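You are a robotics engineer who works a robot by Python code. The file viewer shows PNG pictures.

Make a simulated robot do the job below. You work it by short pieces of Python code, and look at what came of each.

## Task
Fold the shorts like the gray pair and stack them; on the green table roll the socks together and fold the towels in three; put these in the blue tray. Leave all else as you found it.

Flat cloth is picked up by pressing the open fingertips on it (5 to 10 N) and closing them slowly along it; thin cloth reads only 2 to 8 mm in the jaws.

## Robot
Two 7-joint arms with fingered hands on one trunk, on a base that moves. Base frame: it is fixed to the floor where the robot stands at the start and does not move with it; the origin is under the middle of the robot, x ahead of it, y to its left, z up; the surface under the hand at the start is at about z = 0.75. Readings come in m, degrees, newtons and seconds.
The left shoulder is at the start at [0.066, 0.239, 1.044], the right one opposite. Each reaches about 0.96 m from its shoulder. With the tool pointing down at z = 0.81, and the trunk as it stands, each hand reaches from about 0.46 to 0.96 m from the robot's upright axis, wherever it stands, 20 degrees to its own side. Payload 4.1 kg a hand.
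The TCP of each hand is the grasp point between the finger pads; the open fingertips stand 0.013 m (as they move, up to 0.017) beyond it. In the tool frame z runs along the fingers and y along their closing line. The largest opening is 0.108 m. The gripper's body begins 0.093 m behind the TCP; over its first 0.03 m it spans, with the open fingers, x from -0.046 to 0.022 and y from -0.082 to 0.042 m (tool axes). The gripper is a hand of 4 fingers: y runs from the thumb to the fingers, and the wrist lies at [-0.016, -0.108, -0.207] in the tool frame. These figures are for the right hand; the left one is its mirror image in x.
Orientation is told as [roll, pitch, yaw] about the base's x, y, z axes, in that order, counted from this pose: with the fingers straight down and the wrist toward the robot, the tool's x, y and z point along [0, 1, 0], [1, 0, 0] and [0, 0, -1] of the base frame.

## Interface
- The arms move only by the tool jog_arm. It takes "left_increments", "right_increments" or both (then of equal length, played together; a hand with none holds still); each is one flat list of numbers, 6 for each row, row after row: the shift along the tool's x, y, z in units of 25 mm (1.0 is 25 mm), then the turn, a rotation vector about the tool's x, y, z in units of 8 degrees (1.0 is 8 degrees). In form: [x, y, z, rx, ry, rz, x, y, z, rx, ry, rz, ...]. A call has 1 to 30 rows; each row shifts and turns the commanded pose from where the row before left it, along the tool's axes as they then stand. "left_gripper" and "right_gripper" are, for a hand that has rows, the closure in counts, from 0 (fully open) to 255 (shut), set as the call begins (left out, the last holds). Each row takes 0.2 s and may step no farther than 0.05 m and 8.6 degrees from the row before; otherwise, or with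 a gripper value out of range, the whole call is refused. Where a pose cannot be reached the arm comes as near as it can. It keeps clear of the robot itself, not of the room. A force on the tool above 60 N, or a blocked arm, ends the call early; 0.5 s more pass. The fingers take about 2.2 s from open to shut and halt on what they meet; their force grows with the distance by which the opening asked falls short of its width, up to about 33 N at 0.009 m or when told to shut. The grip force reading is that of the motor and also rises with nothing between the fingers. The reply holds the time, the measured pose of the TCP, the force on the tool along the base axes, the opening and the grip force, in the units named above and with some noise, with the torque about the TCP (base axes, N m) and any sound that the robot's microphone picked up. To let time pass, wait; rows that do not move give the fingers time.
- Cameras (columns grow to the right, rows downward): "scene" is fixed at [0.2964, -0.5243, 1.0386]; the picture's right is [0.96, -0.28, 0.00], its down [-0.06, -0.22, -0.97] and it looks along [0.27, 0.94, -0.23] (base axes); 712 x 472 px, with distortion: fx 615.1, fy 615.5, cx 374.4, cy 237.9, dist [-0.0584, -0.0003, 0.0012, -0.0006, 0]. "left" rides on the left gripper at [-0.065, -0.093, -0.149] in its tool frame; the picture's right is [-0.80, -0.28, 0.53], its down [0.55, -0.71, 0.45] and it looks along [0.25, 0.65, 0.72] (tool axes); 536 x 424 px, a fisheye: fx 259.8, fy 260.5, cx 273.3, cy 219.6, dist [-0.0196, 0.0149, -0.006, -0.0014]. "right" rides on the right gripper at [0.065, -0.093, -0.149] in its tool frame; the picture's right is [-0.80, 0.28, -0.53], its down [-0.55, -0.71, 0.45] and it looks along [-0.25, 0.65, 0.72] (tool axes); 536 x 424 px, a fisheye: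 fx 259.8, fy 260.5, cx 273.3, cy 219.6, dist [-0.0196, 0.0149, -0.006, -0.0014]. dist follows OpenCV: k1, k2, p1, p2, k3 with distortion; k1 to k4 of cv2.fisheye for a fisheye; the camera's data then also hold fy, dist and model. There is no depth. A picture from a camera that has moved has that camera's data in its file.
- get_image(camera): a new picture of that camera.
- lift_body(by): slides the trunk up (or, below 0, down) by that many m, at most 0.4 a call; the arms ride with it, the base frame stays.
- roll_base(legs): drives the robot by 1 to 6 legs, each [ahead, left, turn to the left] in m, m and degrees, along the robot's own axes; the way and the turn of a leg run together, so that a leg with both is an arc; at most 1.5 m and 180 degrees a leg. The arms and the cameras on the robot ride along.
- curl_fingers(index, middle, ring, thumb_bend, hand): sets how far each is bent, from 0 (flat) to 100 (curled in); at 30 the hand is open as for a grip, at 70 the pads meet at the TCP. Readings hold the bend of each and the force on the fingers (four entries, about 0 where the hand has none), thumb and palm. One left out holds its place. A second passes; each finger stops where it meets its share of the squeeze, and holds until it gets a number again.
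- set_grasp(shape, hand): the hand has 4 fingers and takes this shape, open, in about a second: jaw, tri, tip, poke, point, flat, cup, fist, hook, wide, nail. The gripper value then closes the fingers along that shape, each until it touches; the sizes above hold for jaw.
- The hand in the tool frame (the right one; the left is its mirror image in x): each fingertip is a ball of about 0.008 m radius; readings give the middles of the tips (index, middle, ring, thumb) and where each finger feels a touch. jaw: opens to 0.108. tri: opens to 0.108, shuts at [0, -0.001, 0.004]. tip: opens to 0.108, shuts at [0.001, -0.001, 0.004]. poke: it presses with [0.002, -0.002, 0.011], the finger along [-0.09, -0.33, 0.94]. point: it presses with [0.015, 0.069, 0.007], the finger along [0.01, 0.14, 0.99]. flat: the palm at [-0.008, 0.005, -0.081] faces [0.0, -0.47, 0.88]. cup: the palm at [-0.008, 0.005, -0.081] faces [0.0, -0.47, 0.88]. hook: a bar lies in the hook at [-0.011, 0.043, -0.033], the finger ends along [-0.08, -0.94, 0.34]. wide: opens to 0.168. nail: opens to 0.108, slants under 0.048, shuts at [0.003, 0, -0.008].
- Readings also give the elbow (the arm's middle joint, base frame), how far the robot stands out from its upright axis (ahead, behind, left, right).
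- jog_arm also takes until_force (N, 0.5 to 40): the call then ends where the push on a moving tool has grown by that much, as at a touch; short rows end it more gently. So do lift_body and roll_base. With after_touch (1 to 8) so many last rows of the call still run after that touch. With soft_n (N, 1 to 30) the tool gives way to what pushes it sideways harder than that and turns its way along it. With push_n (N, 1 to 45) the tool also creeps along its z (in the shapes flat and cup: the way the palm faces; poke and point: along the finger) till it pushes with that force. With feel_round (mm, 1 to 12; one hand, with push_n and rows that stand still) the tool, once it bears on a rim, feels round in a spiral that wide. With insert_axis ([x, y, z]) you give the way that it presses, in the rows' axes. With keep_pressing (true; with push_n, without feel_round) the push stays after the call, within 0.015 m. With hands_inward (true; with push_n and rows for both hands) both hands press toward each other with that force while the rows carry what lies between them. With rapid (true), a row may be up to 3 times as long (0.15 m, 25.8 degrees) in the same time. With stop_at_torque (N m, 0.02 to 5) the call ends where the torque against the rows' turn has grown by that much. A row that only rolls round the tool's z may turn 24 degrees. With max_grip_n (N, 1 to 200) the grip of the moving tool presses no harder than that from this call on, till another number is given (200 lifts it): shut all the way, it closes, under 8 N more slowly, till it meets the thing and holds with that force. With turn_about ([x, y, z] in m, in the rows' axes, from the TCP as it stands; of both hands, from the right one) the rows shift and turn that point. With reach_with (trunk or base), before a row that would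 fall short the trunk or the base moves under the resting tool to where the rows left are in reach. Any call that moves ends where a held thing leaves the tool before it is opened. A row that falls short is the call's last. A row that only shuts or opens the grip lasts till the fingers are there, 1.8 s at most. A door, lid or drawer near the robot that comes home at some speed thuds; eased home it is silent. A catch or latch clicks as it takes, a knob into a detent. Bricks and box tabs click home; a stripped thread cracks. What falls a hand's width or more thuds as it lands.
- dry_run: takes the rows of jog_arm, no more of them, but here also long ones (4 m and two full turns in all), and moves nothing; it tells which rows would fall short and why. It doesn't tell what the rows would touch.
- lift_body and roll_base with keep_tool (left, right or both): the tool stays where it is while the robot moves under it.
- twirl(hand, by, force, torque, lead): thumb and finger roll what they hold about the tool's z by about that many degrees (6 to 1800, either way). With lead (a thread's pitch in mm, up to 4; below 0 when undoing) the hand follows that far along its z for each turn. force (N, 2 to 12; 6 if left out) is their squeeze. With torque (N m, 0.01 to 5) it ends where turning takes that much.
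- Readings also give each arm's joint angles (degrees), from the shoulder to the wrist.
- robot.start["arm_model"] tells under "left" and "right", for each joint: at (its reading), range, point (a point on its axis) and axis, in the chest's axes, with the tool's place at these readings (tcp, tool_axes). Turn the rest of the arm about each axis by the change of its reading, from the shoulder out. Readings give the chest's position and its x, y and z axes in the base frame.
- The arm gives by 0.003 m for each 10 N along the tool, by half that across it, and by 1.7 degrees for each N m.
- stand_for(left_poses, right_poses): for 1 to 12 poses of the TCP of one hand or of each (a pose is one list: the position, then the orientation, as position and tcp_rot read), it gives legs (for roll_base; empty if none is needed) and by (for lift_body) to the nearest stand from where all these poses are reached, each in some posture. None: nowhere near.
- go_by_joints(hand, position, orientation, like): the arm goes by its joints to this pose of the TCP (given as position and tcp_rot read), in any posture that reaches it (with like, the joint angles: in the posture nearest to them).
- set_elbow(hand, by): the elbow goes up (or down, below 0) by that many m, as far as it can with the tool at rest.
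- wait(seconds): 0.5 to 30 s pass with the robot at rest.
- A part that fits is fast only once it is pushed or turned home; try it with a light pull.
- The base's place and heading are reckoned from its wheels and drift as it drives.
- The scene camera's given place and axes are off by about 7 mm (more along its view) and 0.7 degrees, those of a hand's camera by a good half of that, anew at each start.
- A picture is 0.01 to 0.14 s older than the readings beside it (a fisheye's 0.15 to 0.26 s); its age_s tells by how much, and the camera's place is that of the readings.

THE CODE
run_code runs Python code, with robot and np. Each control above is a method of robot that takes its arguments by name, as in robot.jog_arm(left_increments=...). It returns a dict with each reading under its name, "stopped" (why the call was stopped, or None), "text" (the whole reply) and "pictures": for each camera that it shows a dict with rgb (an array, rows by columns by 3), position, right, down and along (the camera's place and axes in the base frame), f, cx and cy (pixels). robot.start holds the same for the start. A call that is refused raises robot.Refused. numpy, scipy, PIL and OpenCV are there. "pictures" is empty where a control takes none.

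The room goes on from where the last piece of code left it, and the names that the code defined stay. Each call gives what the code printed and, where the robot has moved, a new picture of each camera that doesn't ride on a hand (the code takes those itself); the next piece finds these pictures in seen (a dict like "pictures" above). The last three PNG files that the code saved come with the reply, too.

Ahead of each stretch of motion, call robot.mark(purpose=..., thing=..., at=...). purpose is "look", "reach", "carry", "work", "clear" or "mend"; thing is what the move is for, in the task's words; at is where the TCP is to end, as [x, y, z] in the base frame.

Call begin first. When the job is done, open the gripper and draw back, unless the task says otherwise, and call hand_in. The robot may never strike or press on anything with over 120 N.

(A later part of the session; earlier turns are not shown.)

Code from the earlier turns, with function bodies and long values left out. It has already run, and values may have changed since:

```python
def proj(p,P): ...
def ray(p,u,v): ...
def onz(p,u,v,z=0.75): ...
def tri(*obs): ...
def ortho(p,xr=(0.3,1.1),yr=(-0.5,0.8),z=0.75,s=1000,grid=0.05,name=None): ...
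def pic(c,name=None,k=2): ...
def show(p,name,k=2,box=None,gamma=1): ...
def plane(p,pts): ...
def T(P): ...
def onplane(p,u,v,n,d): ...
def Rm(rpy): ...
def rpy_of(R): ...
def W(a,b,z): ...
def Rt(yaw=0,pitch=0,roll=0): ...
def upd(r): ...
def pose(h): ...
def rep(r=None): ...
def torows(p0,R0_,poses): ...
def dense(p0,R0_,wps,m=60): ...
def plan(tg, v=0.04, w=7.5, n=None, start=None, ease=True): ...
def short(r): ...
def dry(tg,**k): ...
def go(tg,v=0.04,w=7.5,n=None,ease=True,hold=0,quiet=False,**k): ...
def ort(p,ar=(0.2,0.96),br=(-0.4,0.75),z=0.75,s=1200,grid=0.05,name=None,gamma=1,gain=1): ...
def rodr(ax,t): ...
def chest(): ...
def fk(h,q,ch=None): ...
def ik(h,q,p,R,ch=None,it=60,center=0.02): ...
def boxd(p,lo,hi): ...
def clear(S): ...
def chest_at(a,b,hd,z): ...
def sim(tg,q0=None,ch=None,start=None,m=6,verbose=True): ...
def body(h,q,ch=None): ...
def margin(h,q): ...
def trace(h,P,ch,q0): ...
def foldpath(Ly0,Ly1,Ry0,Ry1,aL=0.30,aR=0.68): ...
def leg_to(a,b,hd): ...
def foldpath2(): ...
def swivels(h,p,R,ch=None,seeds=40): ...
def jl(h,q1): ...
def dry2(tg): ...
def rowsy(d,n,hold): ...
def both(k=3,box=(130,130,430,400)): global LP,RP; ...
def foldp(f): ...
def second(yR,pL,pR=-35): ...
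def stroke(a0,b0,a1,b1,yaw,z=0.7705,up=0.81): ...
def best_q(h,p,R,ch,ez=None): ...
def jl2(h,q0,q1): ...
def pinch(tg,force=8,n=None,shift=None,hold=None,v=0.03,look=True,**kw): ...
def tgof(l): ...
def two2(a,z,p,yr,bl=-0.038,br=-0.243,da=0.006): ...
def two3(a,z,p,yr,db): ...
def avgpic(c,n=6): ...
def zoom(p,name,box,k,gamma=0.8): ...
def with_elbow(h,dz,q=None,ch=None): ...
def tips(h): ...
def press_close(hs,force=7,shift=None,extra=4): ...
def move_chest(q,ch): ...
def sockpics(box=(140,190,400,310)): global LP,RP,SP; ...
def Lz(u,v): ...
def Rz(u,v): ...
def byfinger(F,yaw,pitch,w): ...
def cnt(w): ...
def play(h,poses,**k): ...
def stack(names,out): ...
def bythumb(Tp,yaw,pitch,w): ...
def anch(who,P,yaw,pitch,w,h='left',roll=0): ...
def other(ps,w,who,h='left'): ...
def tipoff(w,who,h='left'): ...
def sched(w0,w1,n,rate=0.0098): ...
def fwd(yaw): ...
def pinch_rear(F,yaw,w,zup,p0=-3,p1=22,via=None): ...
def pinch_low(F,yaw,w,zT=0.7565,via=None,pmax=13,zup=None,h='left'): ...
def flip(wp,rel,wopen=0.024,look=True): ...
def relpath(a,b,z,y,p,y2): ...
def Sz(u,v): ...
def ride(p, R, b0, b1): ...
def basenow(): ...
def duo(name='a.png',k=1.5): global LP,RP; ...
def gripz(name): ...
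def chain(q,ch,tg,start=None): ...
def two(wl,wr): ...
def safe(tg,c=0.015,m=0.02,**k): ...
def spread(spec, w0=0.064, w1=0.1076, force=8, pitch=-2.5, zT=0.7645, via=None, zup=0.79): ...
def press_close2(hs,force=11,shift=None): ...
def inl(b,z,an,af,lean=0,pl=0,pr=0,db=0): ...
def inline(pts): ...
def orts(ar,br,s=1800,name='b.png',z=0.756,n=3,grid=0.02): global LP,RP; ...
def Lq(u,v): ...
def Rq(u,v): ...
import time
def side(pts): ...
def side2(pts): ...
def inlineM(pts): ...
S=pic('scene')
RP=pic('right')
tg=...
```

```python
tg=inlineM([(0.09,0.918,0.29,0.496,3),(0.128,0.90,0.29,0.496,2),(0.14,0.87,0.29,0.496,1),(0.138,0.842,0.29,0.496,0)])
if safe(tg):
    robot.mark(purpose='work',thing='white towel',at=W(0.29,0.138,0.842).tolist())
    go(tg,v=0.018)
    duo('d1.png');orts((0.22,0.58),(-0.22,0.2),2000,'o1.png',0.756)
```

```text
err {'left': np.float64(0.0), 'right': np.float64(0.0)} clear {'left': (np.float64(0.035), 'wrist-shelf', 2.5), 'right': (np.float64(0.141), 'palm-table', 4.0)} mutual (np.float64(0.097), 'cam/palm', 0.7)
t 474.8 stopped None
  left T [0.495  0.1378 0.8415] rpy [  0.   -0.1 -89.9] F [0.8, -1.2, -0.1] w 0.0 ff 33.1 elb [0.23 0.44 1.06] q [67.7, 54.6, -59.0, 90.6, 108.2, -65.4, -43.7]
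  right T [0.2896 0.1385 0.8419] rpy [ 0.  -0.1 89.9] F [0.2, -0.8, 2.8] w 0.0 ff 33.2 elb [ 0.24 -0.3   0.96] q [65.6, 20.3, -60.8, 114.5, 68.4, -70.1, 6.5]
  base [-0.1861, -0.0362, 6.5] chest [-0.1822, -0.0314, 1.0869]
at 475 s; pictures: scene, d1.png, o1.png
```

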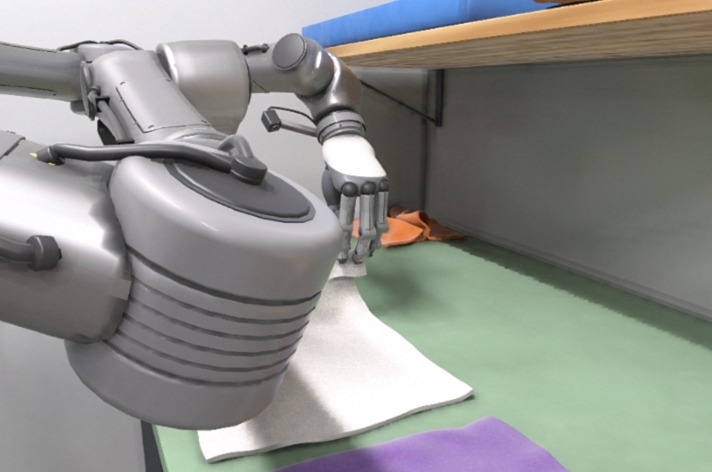

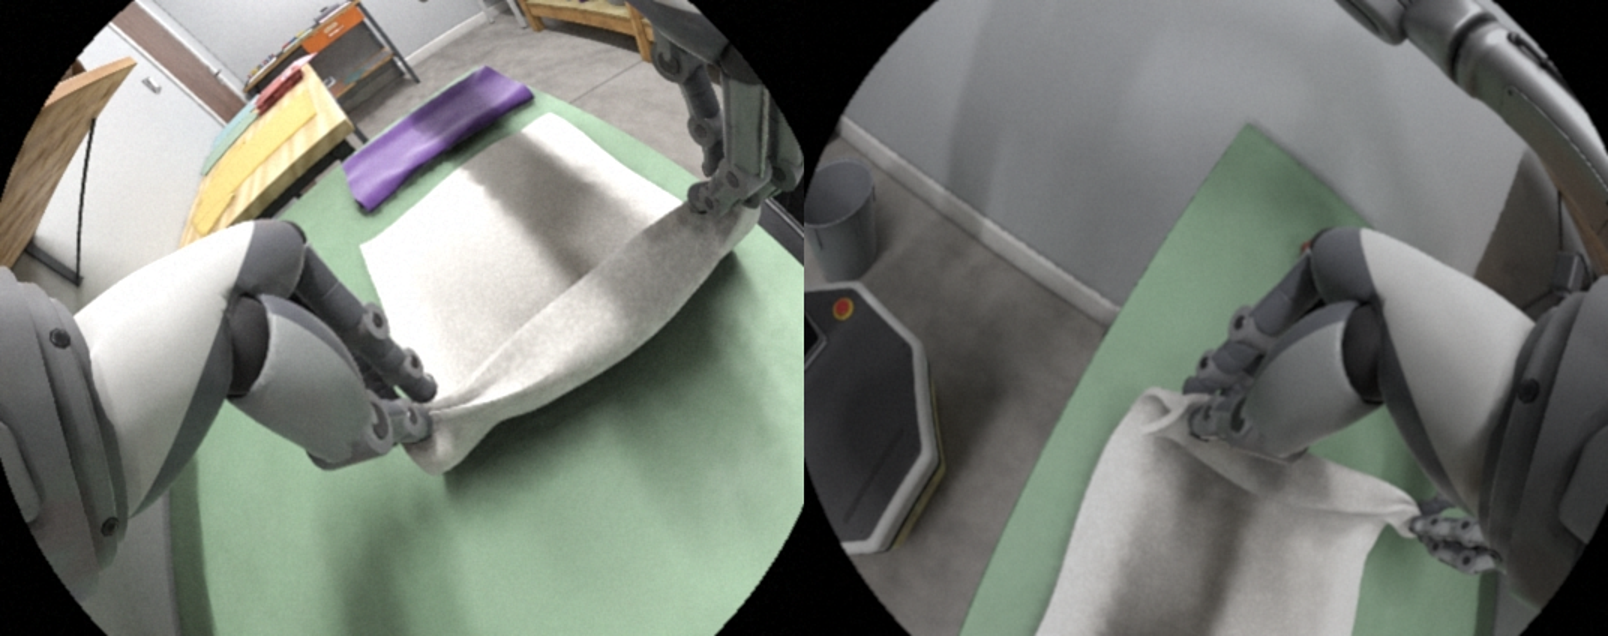

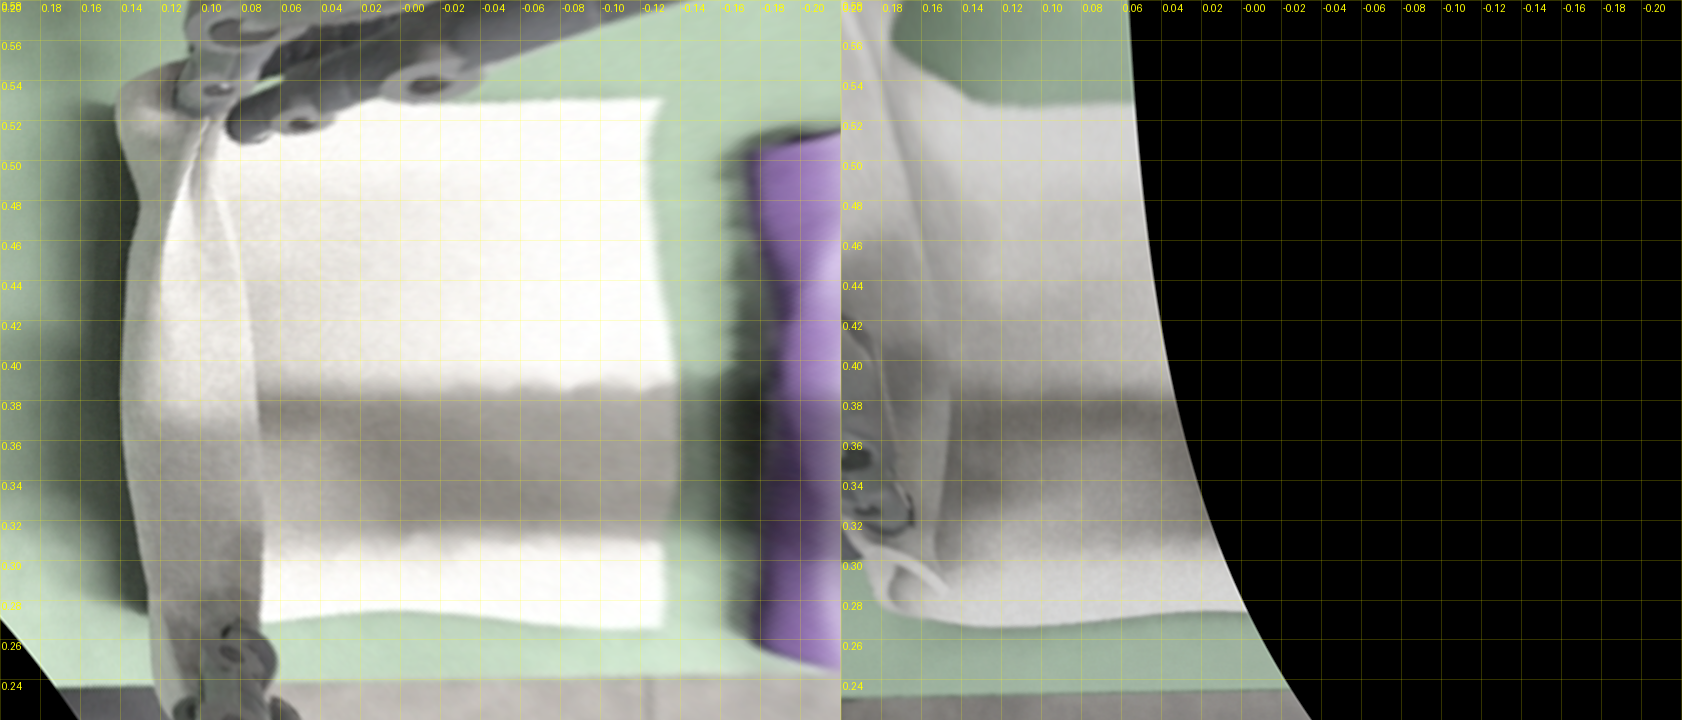

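```python
tg=inlineM([(0.105,0.835,0.292,0.499,0),(0.068,0.818,0.294,0.501,0),(0.053,0.80,0.294,0.501,0),(0.058,0.785,0.294,0.501,0),(0.068,0.773,0.294,0.501,0)])
if safe(tg):
    robot.mark(purpose='work',thing='white towel',at=W(0.294,0.068,0.773).tolist())
    go(tg,v=0.013)
    duo('d1.png');orts((0.22,0.58),(-0.22,0.2),2000,'o1.png',0.76)
```

```text
err {'left': np.float64(0.0), 'right': np.float64(0.0)} clear {'left': (np.float64(0.043), 'wrist-shelf', 0.8), 'right': (np.float64(0.072), 'palm-table', 5.0)} mutual (np.float64(0.101), 'cam/palm', 0.2)
t 477.6 stopped None
  left T [0.5007 0.0674 0.7734] rpy [  0.1  -0.1 -89.9] F [0.2, -0.4, 1.4] w 0.0 ff 33.1 elb [0.25 0.39 1.02] q [66.1, 44.7, -63.0, 86.1, 101.3, -59.6, -41.5]
  right T [0.2943 0.0678 0.7731] rpy [ 0.2  0.3 89.9] F [0.3, -4.2, 3.1] w 0.0 ff 33.0 elb [ 0.21 -0.36  0.92] q [56.7, 28.3, -62.9, 117.6, 66.4, -66.4, -1.0]
  base [-0.1861, -0.0362, 6.5] chest [-0.1824, -0.0322, 1.0867]
at 478 s; pictures: scene, d1.png, o1.png
```

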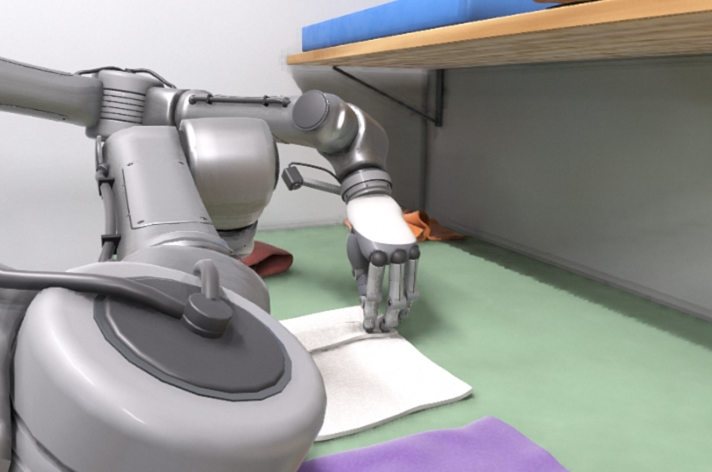

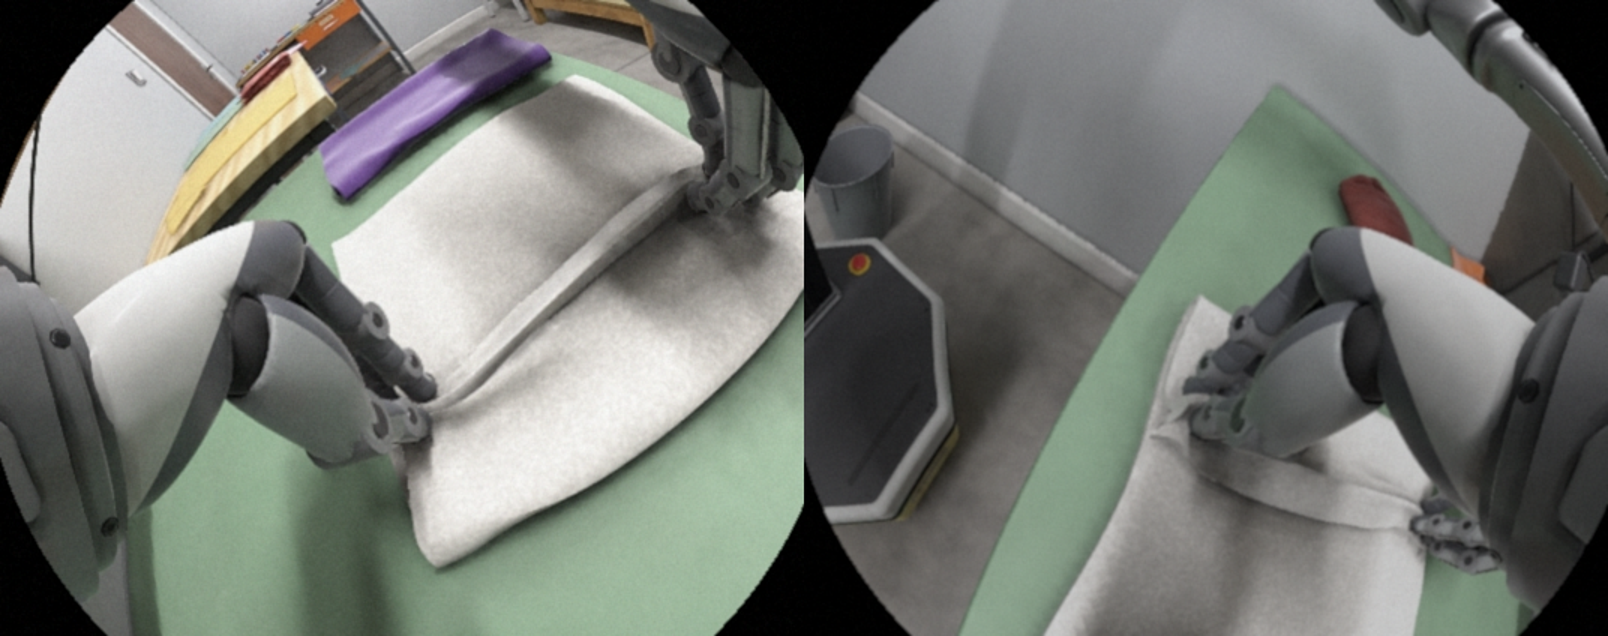

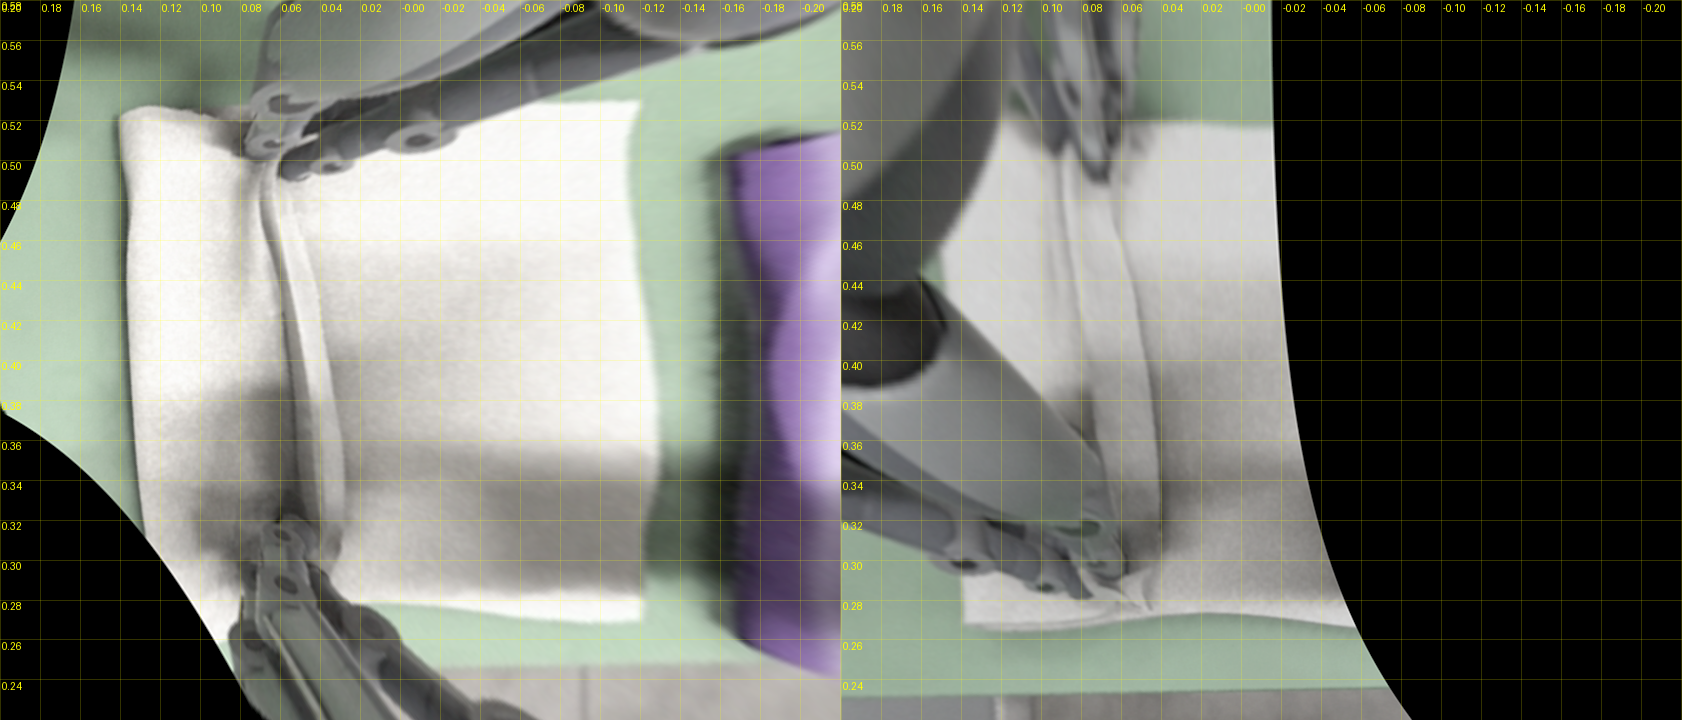

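```python
def both(L_,R__,**k):
    # exact rows: lists of (a,b,z,yaw,pitch)
    r=robot.jog_arm(left_increments=torows(*pose('left'),[(W(a,b,z),Rt(y,p)) for a,b,z,y,p in L_]),right_increments=torows(*pose('right'),[(W(a,b,z),Rt(y,p)) for a,b,z,y,p in R__]),**k);upd(r);return r
robot.mark(purpose='clear',thing='white towel',at=W(0.294,0.05,0.80).tolist())
seq=[(0.066,0.7705),(0.061,0.770),(0.056,0.770),(0.051,0.770),(0.049,0.773),(0.049,0.783),(0.052,0.797)]
both([(0.501,b,z,-90,0) for b,z in seq],[(0.294,b,z,90,0) for b,z in seq],left_gripper=cnt(0.038),right_gripper=cnt(0.038))
tg=two([(0.50,0.075,0.812,-90,-1),(0.499,0.118,0.805,-90,-3.5)],[(0.294,0.075,0.812,90,1),(0.294,0.115,0.805,90,2)])
robot.mark(purpose='reach',thing='white towel',at=W(0.294,0.122,0.765).tolist())
go(tg,v=0.025)
duo('d1.png');orts((0.22,0.58),(-0.22,0.2),2000,'o1.png',0.758)
```

```text
t 480.8 stopped None
  left T [0.4988 0.1184 0.805 ] rpy [ -0.1  -3.7 -89.9] F [-0.3, -1.5, -0.4] w 0.0367 ff 0.2 elb [0.23 0.43 1.03] q [64.0, 51.2, -57.9, 87.8, 107.7, -62.4, -46.9]
  right T [0.2939 0.1153 0.805 ] rpy [ 0.   1.9 89.9] F [0.9, -2.7, 0.6] w 0.0367 ff 0.1 elb [ 0.23 -0.31  0.94] q [62.2, 21.9, -62.6, 114.3, 66.8, -70.0, 3.6]
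  base [-0.1861, -0.0362, 6.5] chest [-0.1823, -0.0315, 1.0868]
at 481 s; pictures: scene, d1.png, o1.png
```

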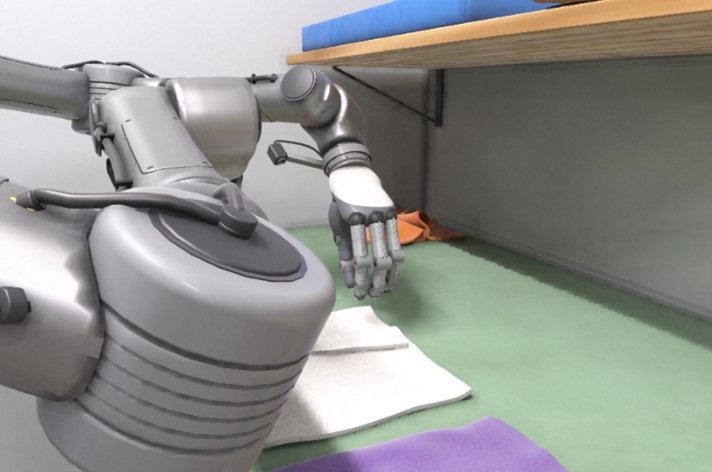

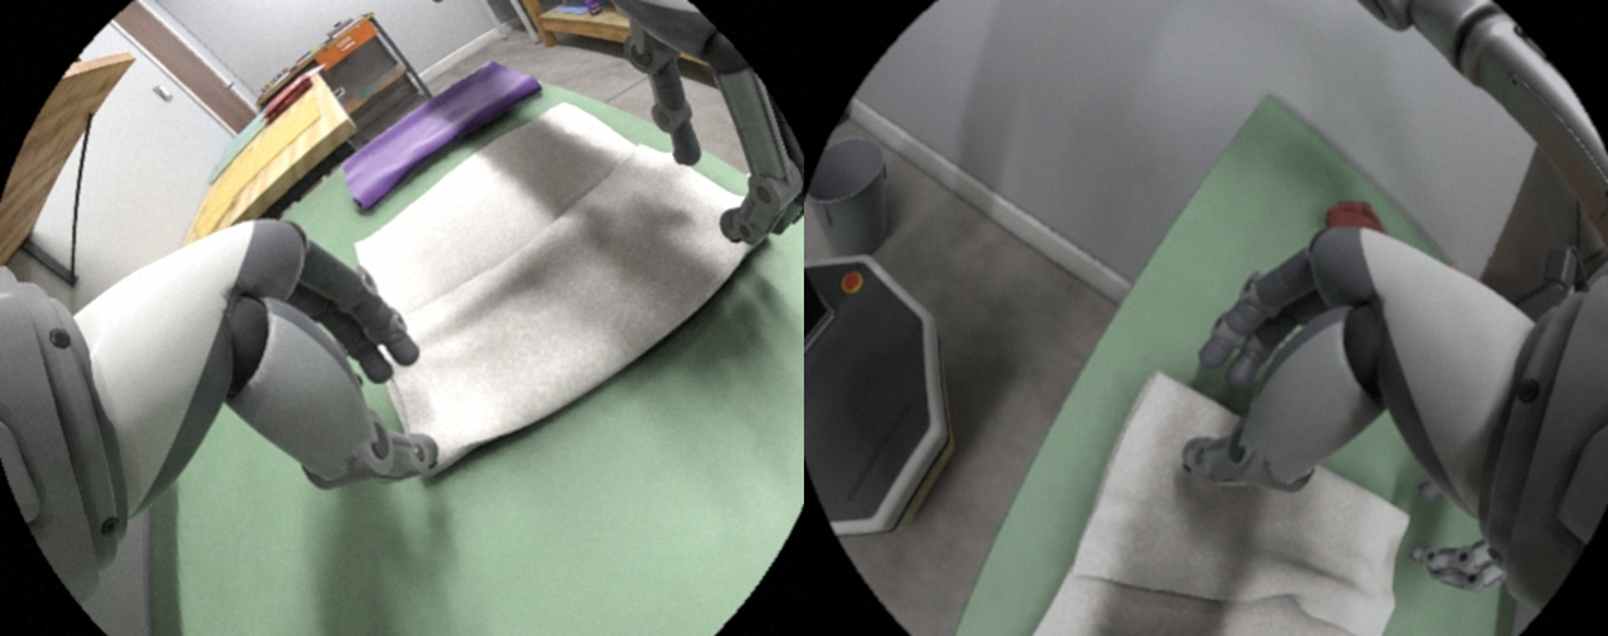

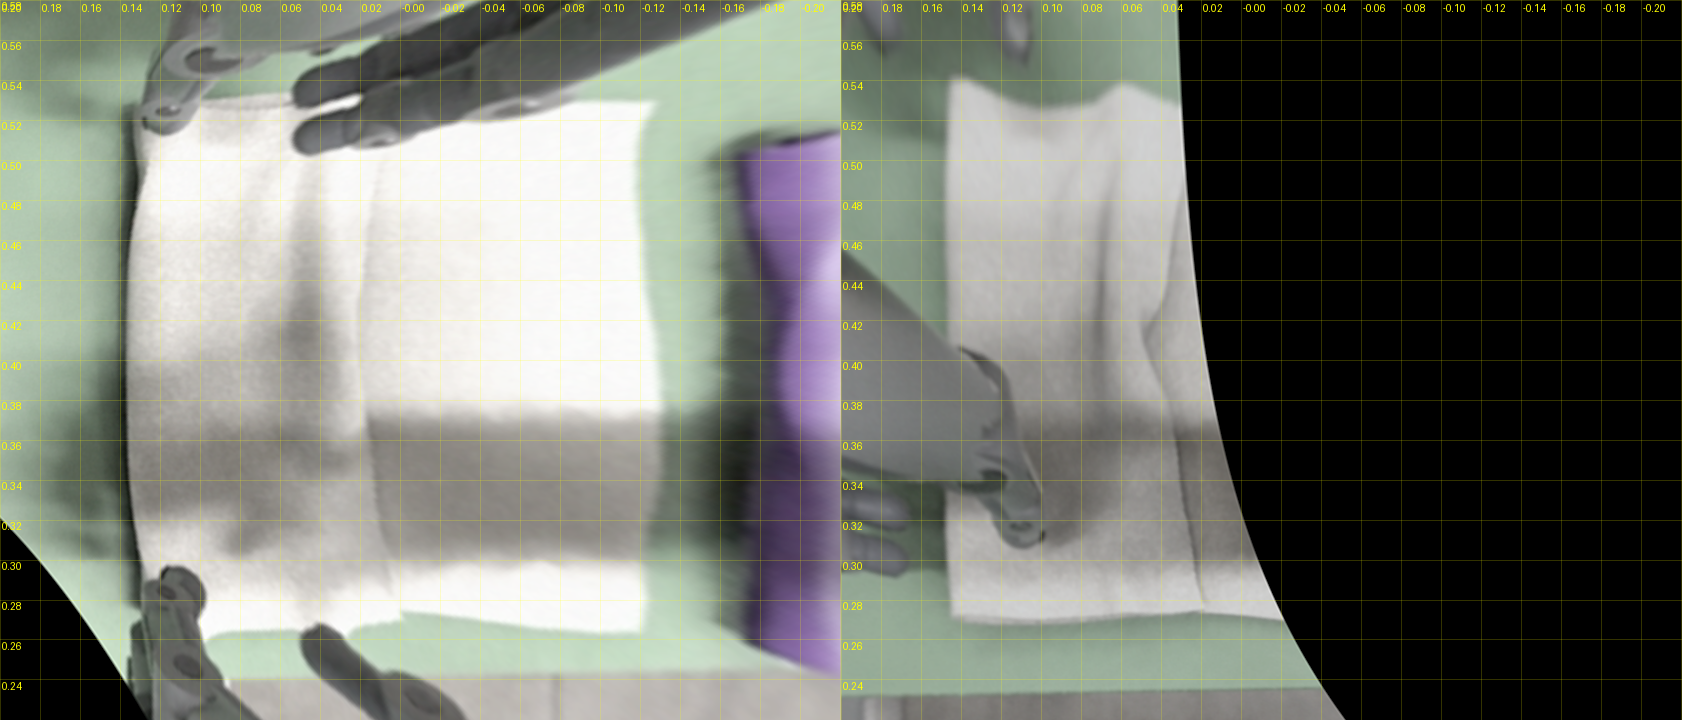

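```python
PL=anch('T',(0.499,0.149,0.7615),-90,-3.5,0.037,'left');PR=anch('F',(0.294,0.150,0.7615),90,2,0.037,'right');print(T(PL[0]),T(PR[0]))
tg={'left':[(PL[0]+[0,0,0.02],PL[1]),PL],'right':[(PR[0]+[0,0,0.02],PR[1]),PR]}
go(tg,v=0.015,quiet=True)
press_close2(['left','right'],9,shift={'left':0.015,'right':-0.015})
tl,tr=T(pose('left')[0]),T(pose('right')[0]);print(tl,tr)
robot.mark(purpose='work',thing='white towel',at=W(0.294,-0.11,0.783).tolist())
tg=two([(0.499,tl[1],0.785,-90,-2),(0.499,tl[1]-0.008,0.815,-90,1)],[(0.294,tr[1],0.785,90,1),(0.294,tr[1]-0.008,0.815,90,-1)])
go(tg,v=0.015)
duo('d1.png');gripz('g1.png')
```

```text
[0.49724907 0.12235224 0.76613545] [0.294      0.12375186 0.76621892]
pressed {'left': ([0.7629, 0.763, 0.7671, 0.7611], [1.2, 1.0, 7.6]), 'right': ([0.7597, 0.7615, 0.765, 0.7638], [0.9, -2.6, 9.6])} None
closed {'left': ([[0.4875, 0.0974, 0.7628], [0.5069, 0.0957, 0.7629], [0.5249, 0.1009, 0.7658], [0.4961, 0.116, 0.7632]], [-1.1, -1.7, 10.4], 0.0035), 'right': ([[0.2853, 0.114, 0.7614], [0.3043, 0.116, 0.7606], [0.3222, 0.1113, 0.767], [0.2938, 0.0946, 0.7632]], [0.8, 0.2, 9.8], 0.0)}
[0.49719004 0.10566795 0.7666    ] [0.29417107 0.10937454 0.767     ]
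t 486.2 stopped None
  left T [0.4991 0.0989 0.8107] rpy [ -0.1   0.9 -89.7] F [-1.5, -2.0, -0.9] w 0.0 ff 33.2 elb [0.24 0.42 1.04] q [67.2, 49.1, -60.8, 88.8, 103.4, -63.4, -40.9]
  right T [0.2945 0.1004 0.8106] rpy [ 0.4 -0.7 90. ] F [1.2, -1.2, -0.6] w 0.0 ff 33.5 elb [ 0.22 -0.33  0.94] q [60.6, 24.8, -61.0, 116.5, 68.1, -68.2, 2.1]
  base [-0.1861, -0.0362, 6.5] chest [-0.1822, -0.0317, 1.087]
at 486 s; pictures: scene, d1.png, g1.png
```

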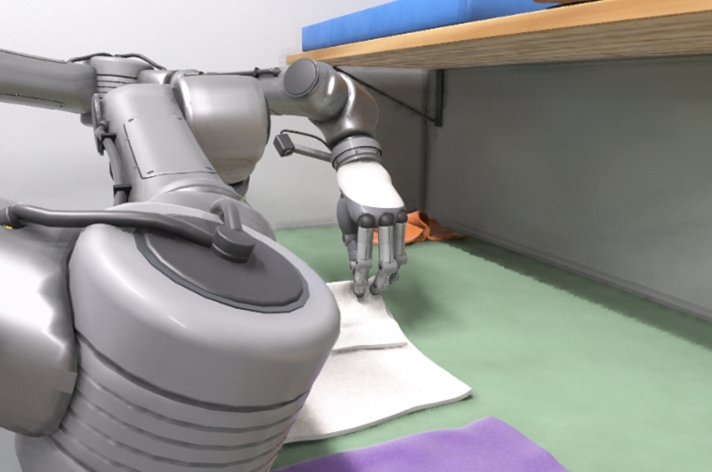

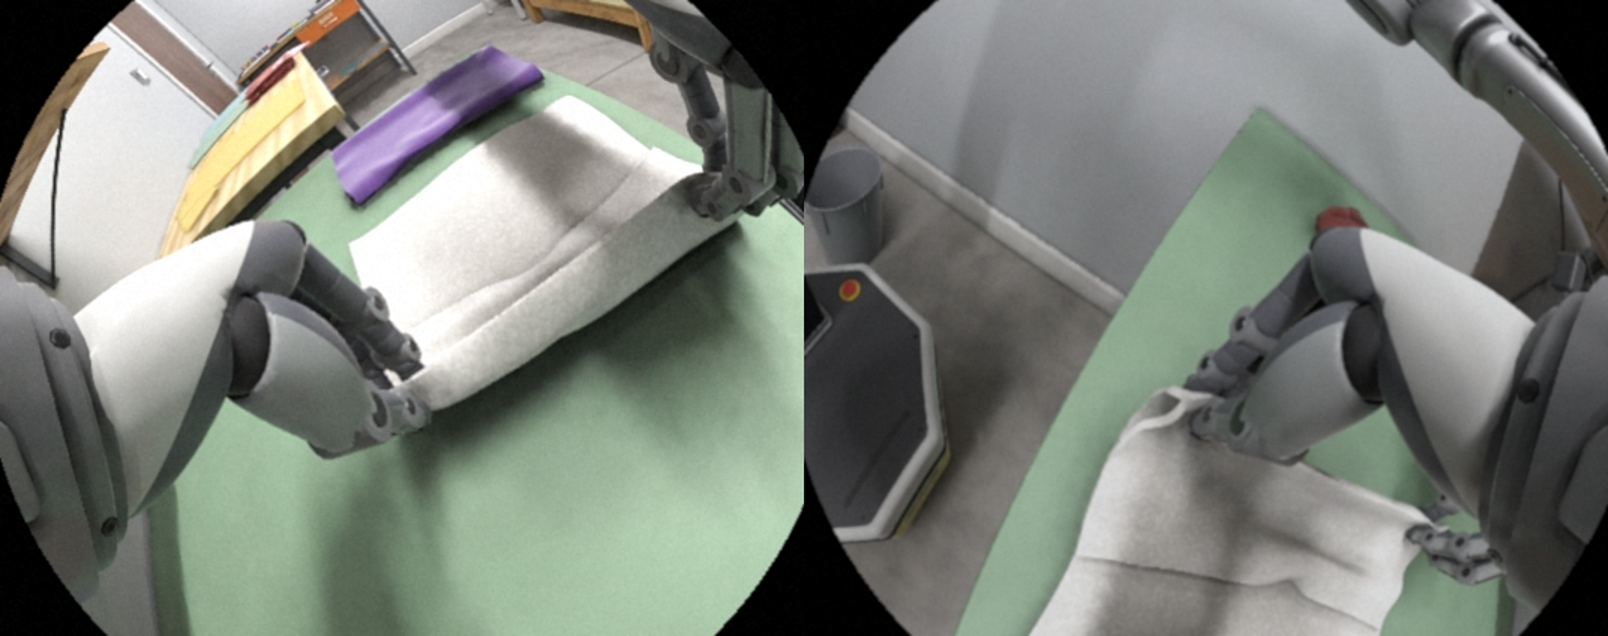

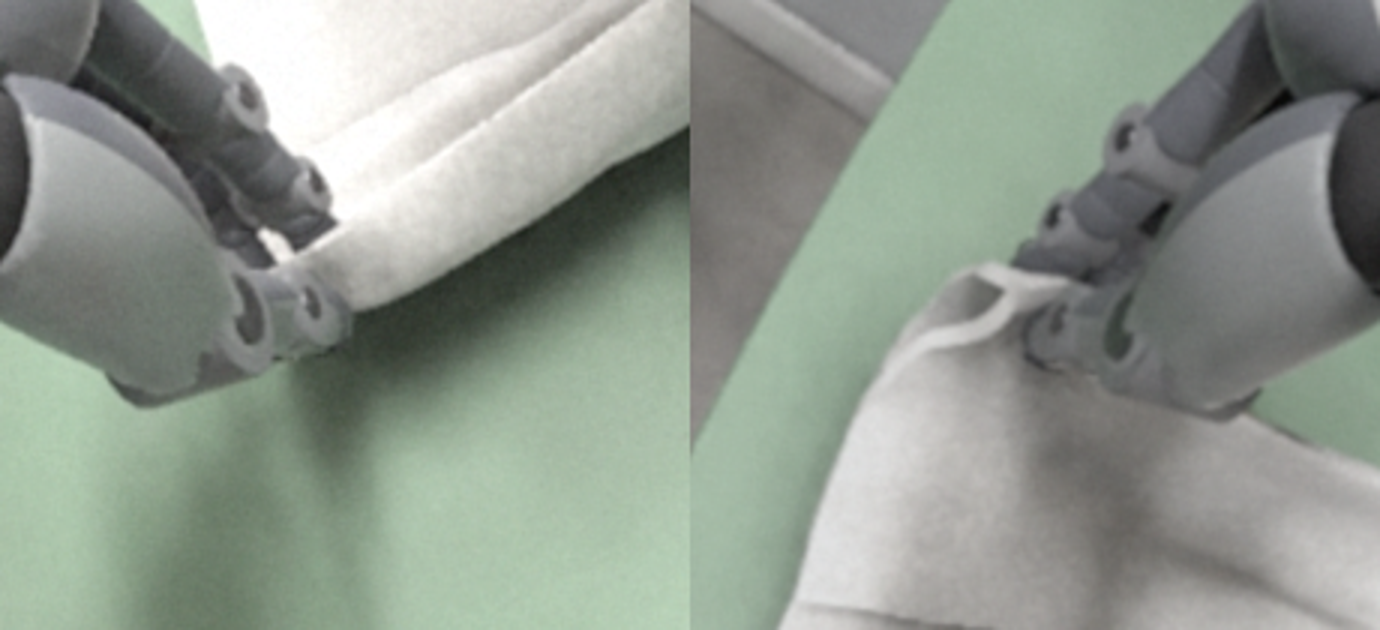

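```python
arc=[(0.076,0.846,0.15),(0.042,0.867,0.3),(0.005,0.873,0.45),(-0.035,0.863,0.6),(-0.07,0.839,0.78),(-0.097,0.808,0.92),(-0.110,0.784,1.0)]
tg=two([(0.4995,b,z,-90,28*f) for b,z,f in arc],[(0.294,b,z,90,-20*f) for b,z,f in arc])
if safe(tg,verbose=2):
    go(tg,v=0.018)
    duo('d1.png');orts((0.22,0.58),(-0.22,0.2),2000,'o1.png',0.765)
```

```text
0 {'left': ([67, 49, -60, 89, 103, -64, -41], [0.24, 0.42, 1.04]), 'right': ([61, 25, -61, 117, 68, -68, 2], [0.23, -0.34, 0.94])}
1 {'left': ([71, 47, -60, 88, 101, -68, -36], [0.26, 0.39, 1.06]), 'right': ([63, 30, -59, 120, 73, -66, 2], [0.23, -0.37, 0.96])}
2 {'left': ([76, 42, -62, 87, 99, -71, -31], [0.27, 0.36, 1.07]), 'right': ([62, 37, -56, 124, 78, -63, 0], [0.22, -0.41, 0.98])}
3 {'left': ([80, 37, -65, 84, 97, -73, -27], [0.29, 0.32, 1.08]), 'right': ([59, 43, -54, 127, 82, -60, -4], [0.19, -0.45, 0.98])}
4 {'left': ([83, 31, -68, 79, 95, -74, -24], [0.3, 0.27, 1.09]), 'right': ([54, 49, -51, 129, 87, -56, -11], [0.16, -0.49, 0.98])}
5 {'left': ([85, 23, -72, 71, 93, -75, -24], [0.3, 0.22, 1.08]), 'right': ([48, 54, -48, 128, 92, -53, -21], [0.12, -0.52, 0.96])}
6 {'left': ([85, 16, -75, 63, 91, -76, -25], [0.29, 0.17, 1.07]), 'right': ([42, 56, -46, 126, 96, -51, -31], [0.09, -0.53, 0.95])}
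7 {'left': ([85, 11, -76, 56, 90, -76, -26], [0.29, 0.14, 1.06]), 'right': ([38, 56, -45, 124, 98, -50, -37], [0.08, -0.54, 0.93])}
err {'left': np.float64(0.0), 'right': np.float64(0.0)} clear {'left': (np.float64(0.026), 'wrist-shelf', 2.5), 'right': (np.float64(0.086), 'palm-table', 7.0)} mutual (np.float64(0.098), 'cam/palm', 6.3)
t 490.1 stopped None
  left T [ 0.4989 -0.1122  0.7823] rpy [ -0.1  28.5 -90.1] F [-1.5, -0.9, 0.0] w 0.0 ff 33.3 elb [0.29 0.14 1.06] q [85.9, 10.9, -77.5, 57.2, 91.0, -75.4, -25.5]
  right T [ 0.294  -0.1113  0.7846] rpy [ -0.5 -20.3  90.3] F [1.3, -1.3, 3.2] w 0.0 ff 32.8 elb [ 0.07 -0.53  0.91] q [34.5, 53.3, -39.6, 124.7, 96.3, -54.3, -36.7]
  base [-0.1861, -0.0362, 6.5] chest [-0.1823, -0.0345, 1.0847]
at 490 s; pictures: scene, d1.png, o1.png
```

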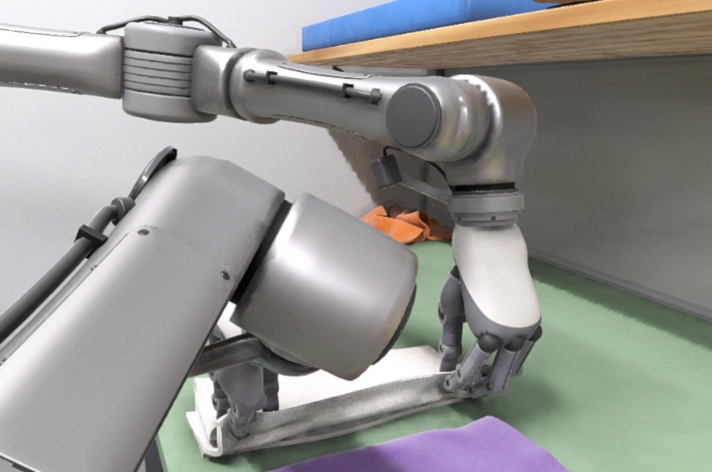

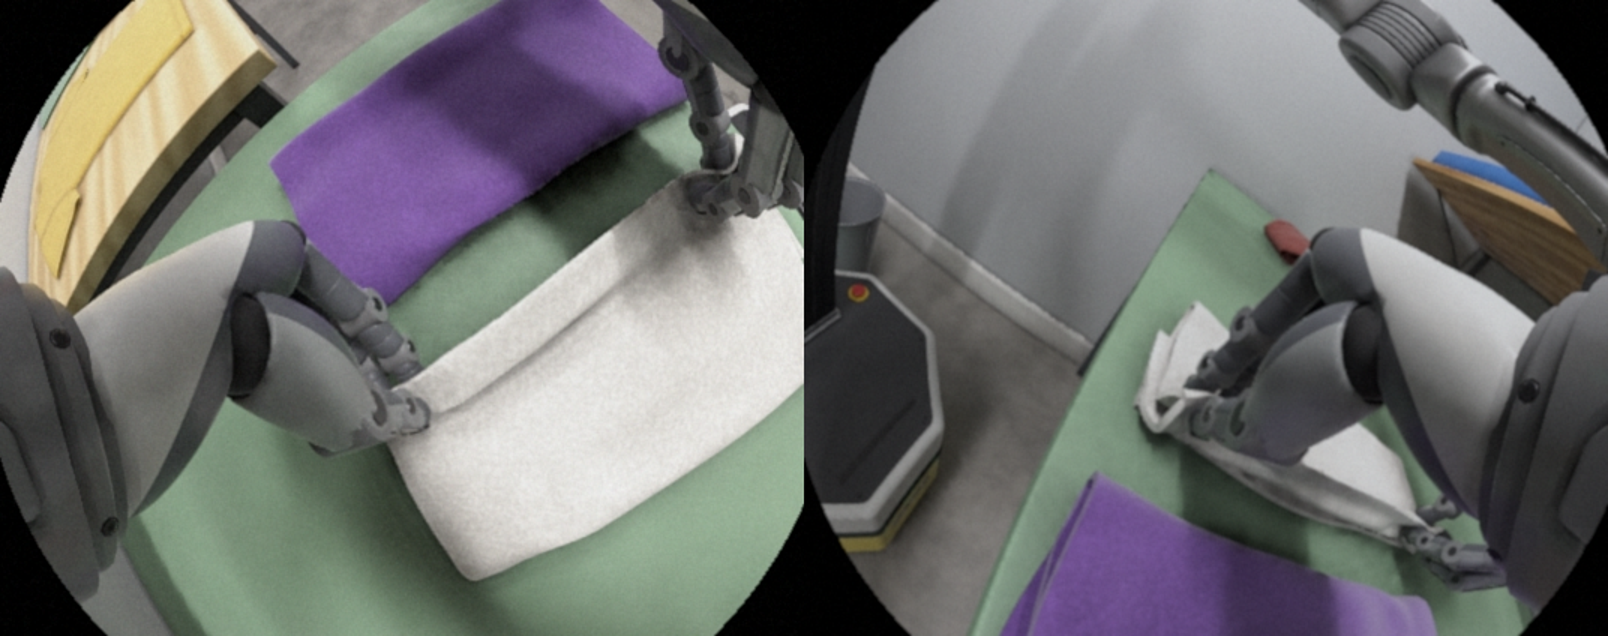

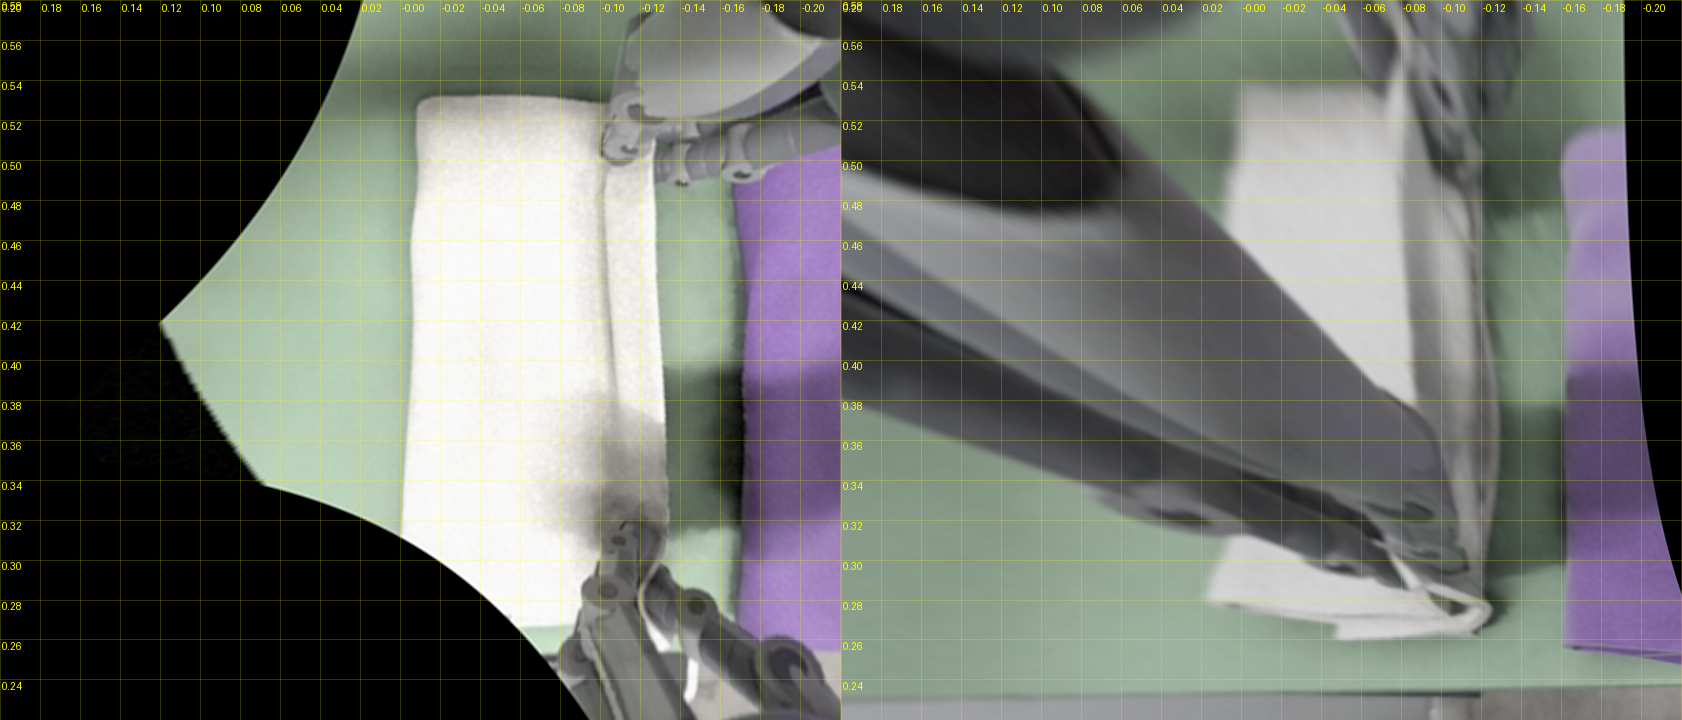

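```python
robot.mark(purpose='clear',thing='white towel',at=W(0.294,-0.12,0.85).tolist())
seq=[(-0.113,0.783),(-0.119,0.783),(-0.128,0.784),(-0.138,0.787),(-0.146,0.793),(-0.150,0.805),(-0.148,0.82)]
both([(0.499,b,z,-90,28-i*1.5) for i,(b,z) in enumerate(seq)],[(0.294,b,z,90,-20+i*1.0) for i,(b,z) in enumerate(seq)],left_gripper=cnt(0.022),right_gripper=cnt(0.022))
tg=two([(0.47,-0.08,0.85,-82,10),(0.43,0.04,0.87,-68,0)],[(0.305,-0.15,0.85,82,-7),(0.33,-0.15,0.87,68,0)])
if safe(tg):
    go(tg,v=0.035,left_gripper=cnt(0.045),right_gripper=cnt(0.045))
duo('d1.png');orts((0.22,0.58),(-0.32,0.1),2000,'o1.png',0.762)
```

```text
err {'left': np.float64(0.0), 'right': np.float64(0.0)} clear {'left': (np.float64(0.04), 'wrist-shelf', 0.0), 'right': (np.float64(0.124), 'palm-table', 0.0)} mutual (np.float64(0.088), 'palm/palm', 1.3)
t 495.2 stopped None
  left T [0.4297 0.0399 0.8697] rpy [  0.1  -0.3 -68. ] F [0.8, 0.7, -0.7] w 0.0433 ff 0.1 elb [0.23 0.45 1.07] q [70.0, 55.5, -65.9, 115.6, 79.0, -53.3, 10.2]
  right T [ 0.3297 -0.1498  0.8692] rpy [-0.2  0.1 68. ] F [0.2, -0.7, 1.0] w 0.0429 ff 0.0 elb [ 0.12 -0.53  1.  ] q [49.8, 58.3, -43.2, 131.5, 78.0, -68.0, 5.5]
  base [-0.1861, -0.0362, 6.5] chest [-0.1825, -0.0331, 1.0875]
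at 495 s; pictures: scene, d1.png, o1.png
```

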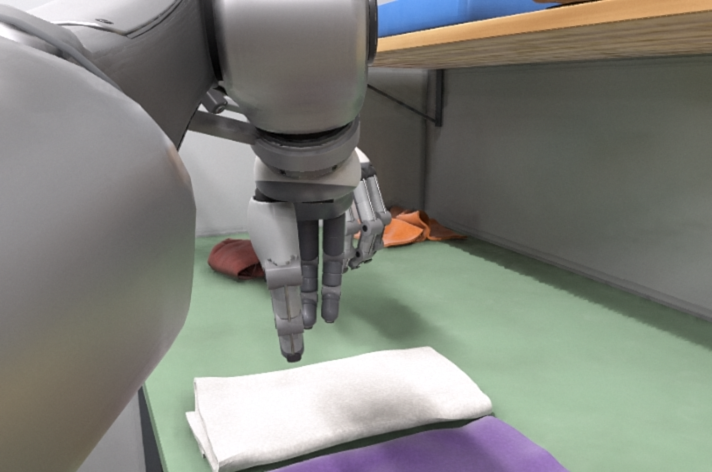

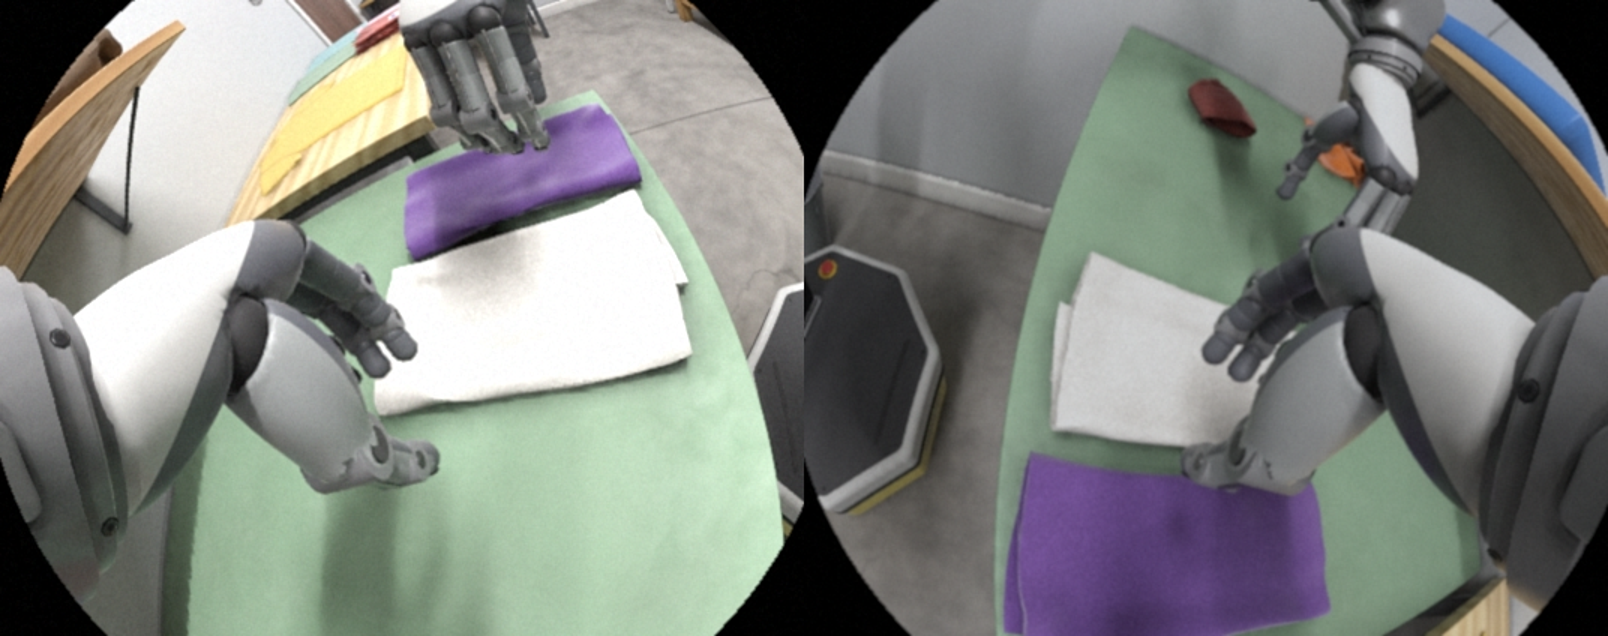

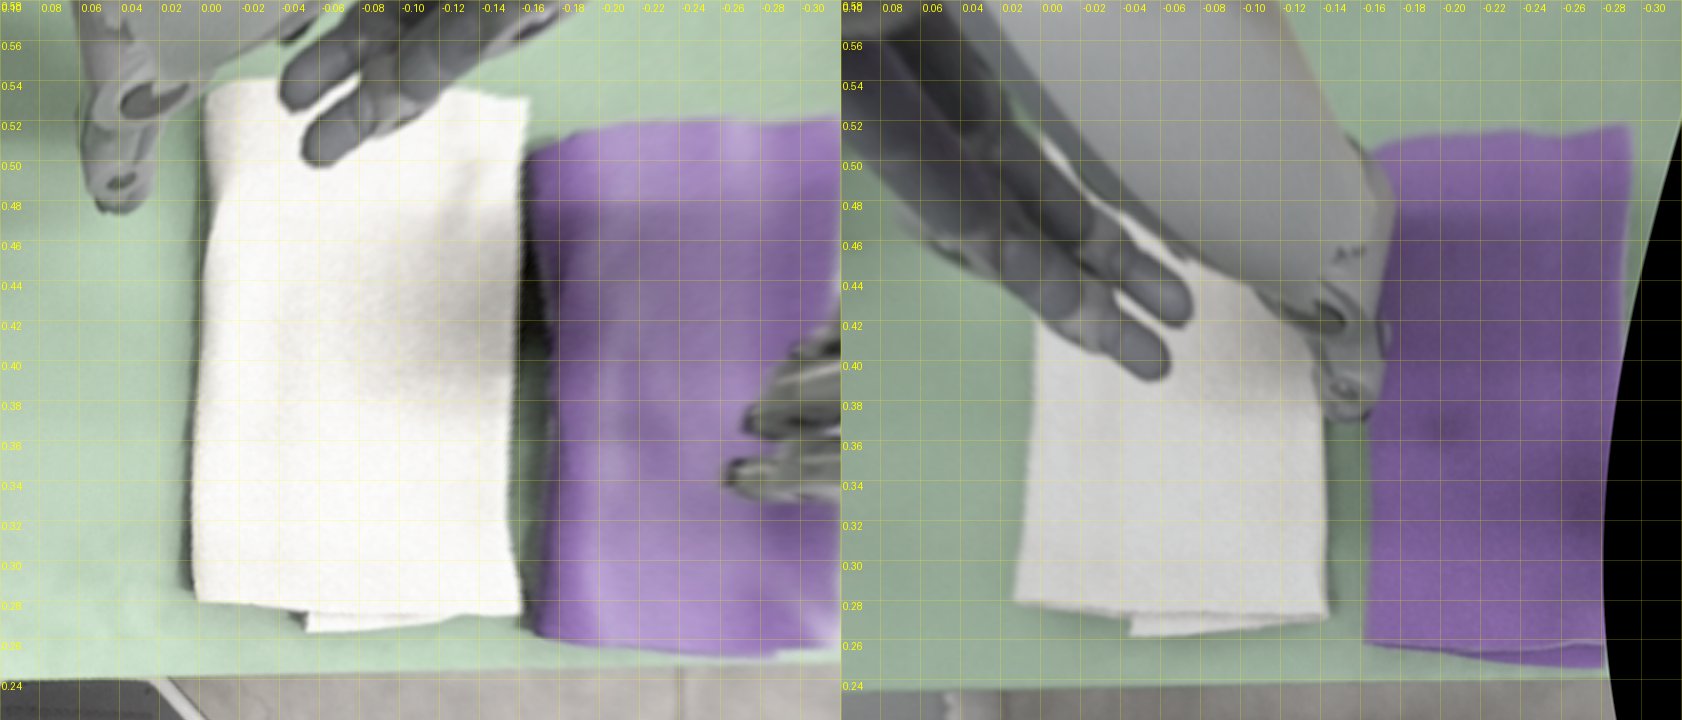

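```python
L=avgpic('left');R_=avgpic('right');S=avgpic('scene')
zoom(L,'z1.png',(390,110,490,260),7,2.0)
zoom(R_,'z2.png',(130,150,230,310),7,2.0)
zoom(S,'z3.png',(170,330,520,472),5,2.0)
```

```text
at 495 s; pictures: z1.png, z2.png, z3.png
```

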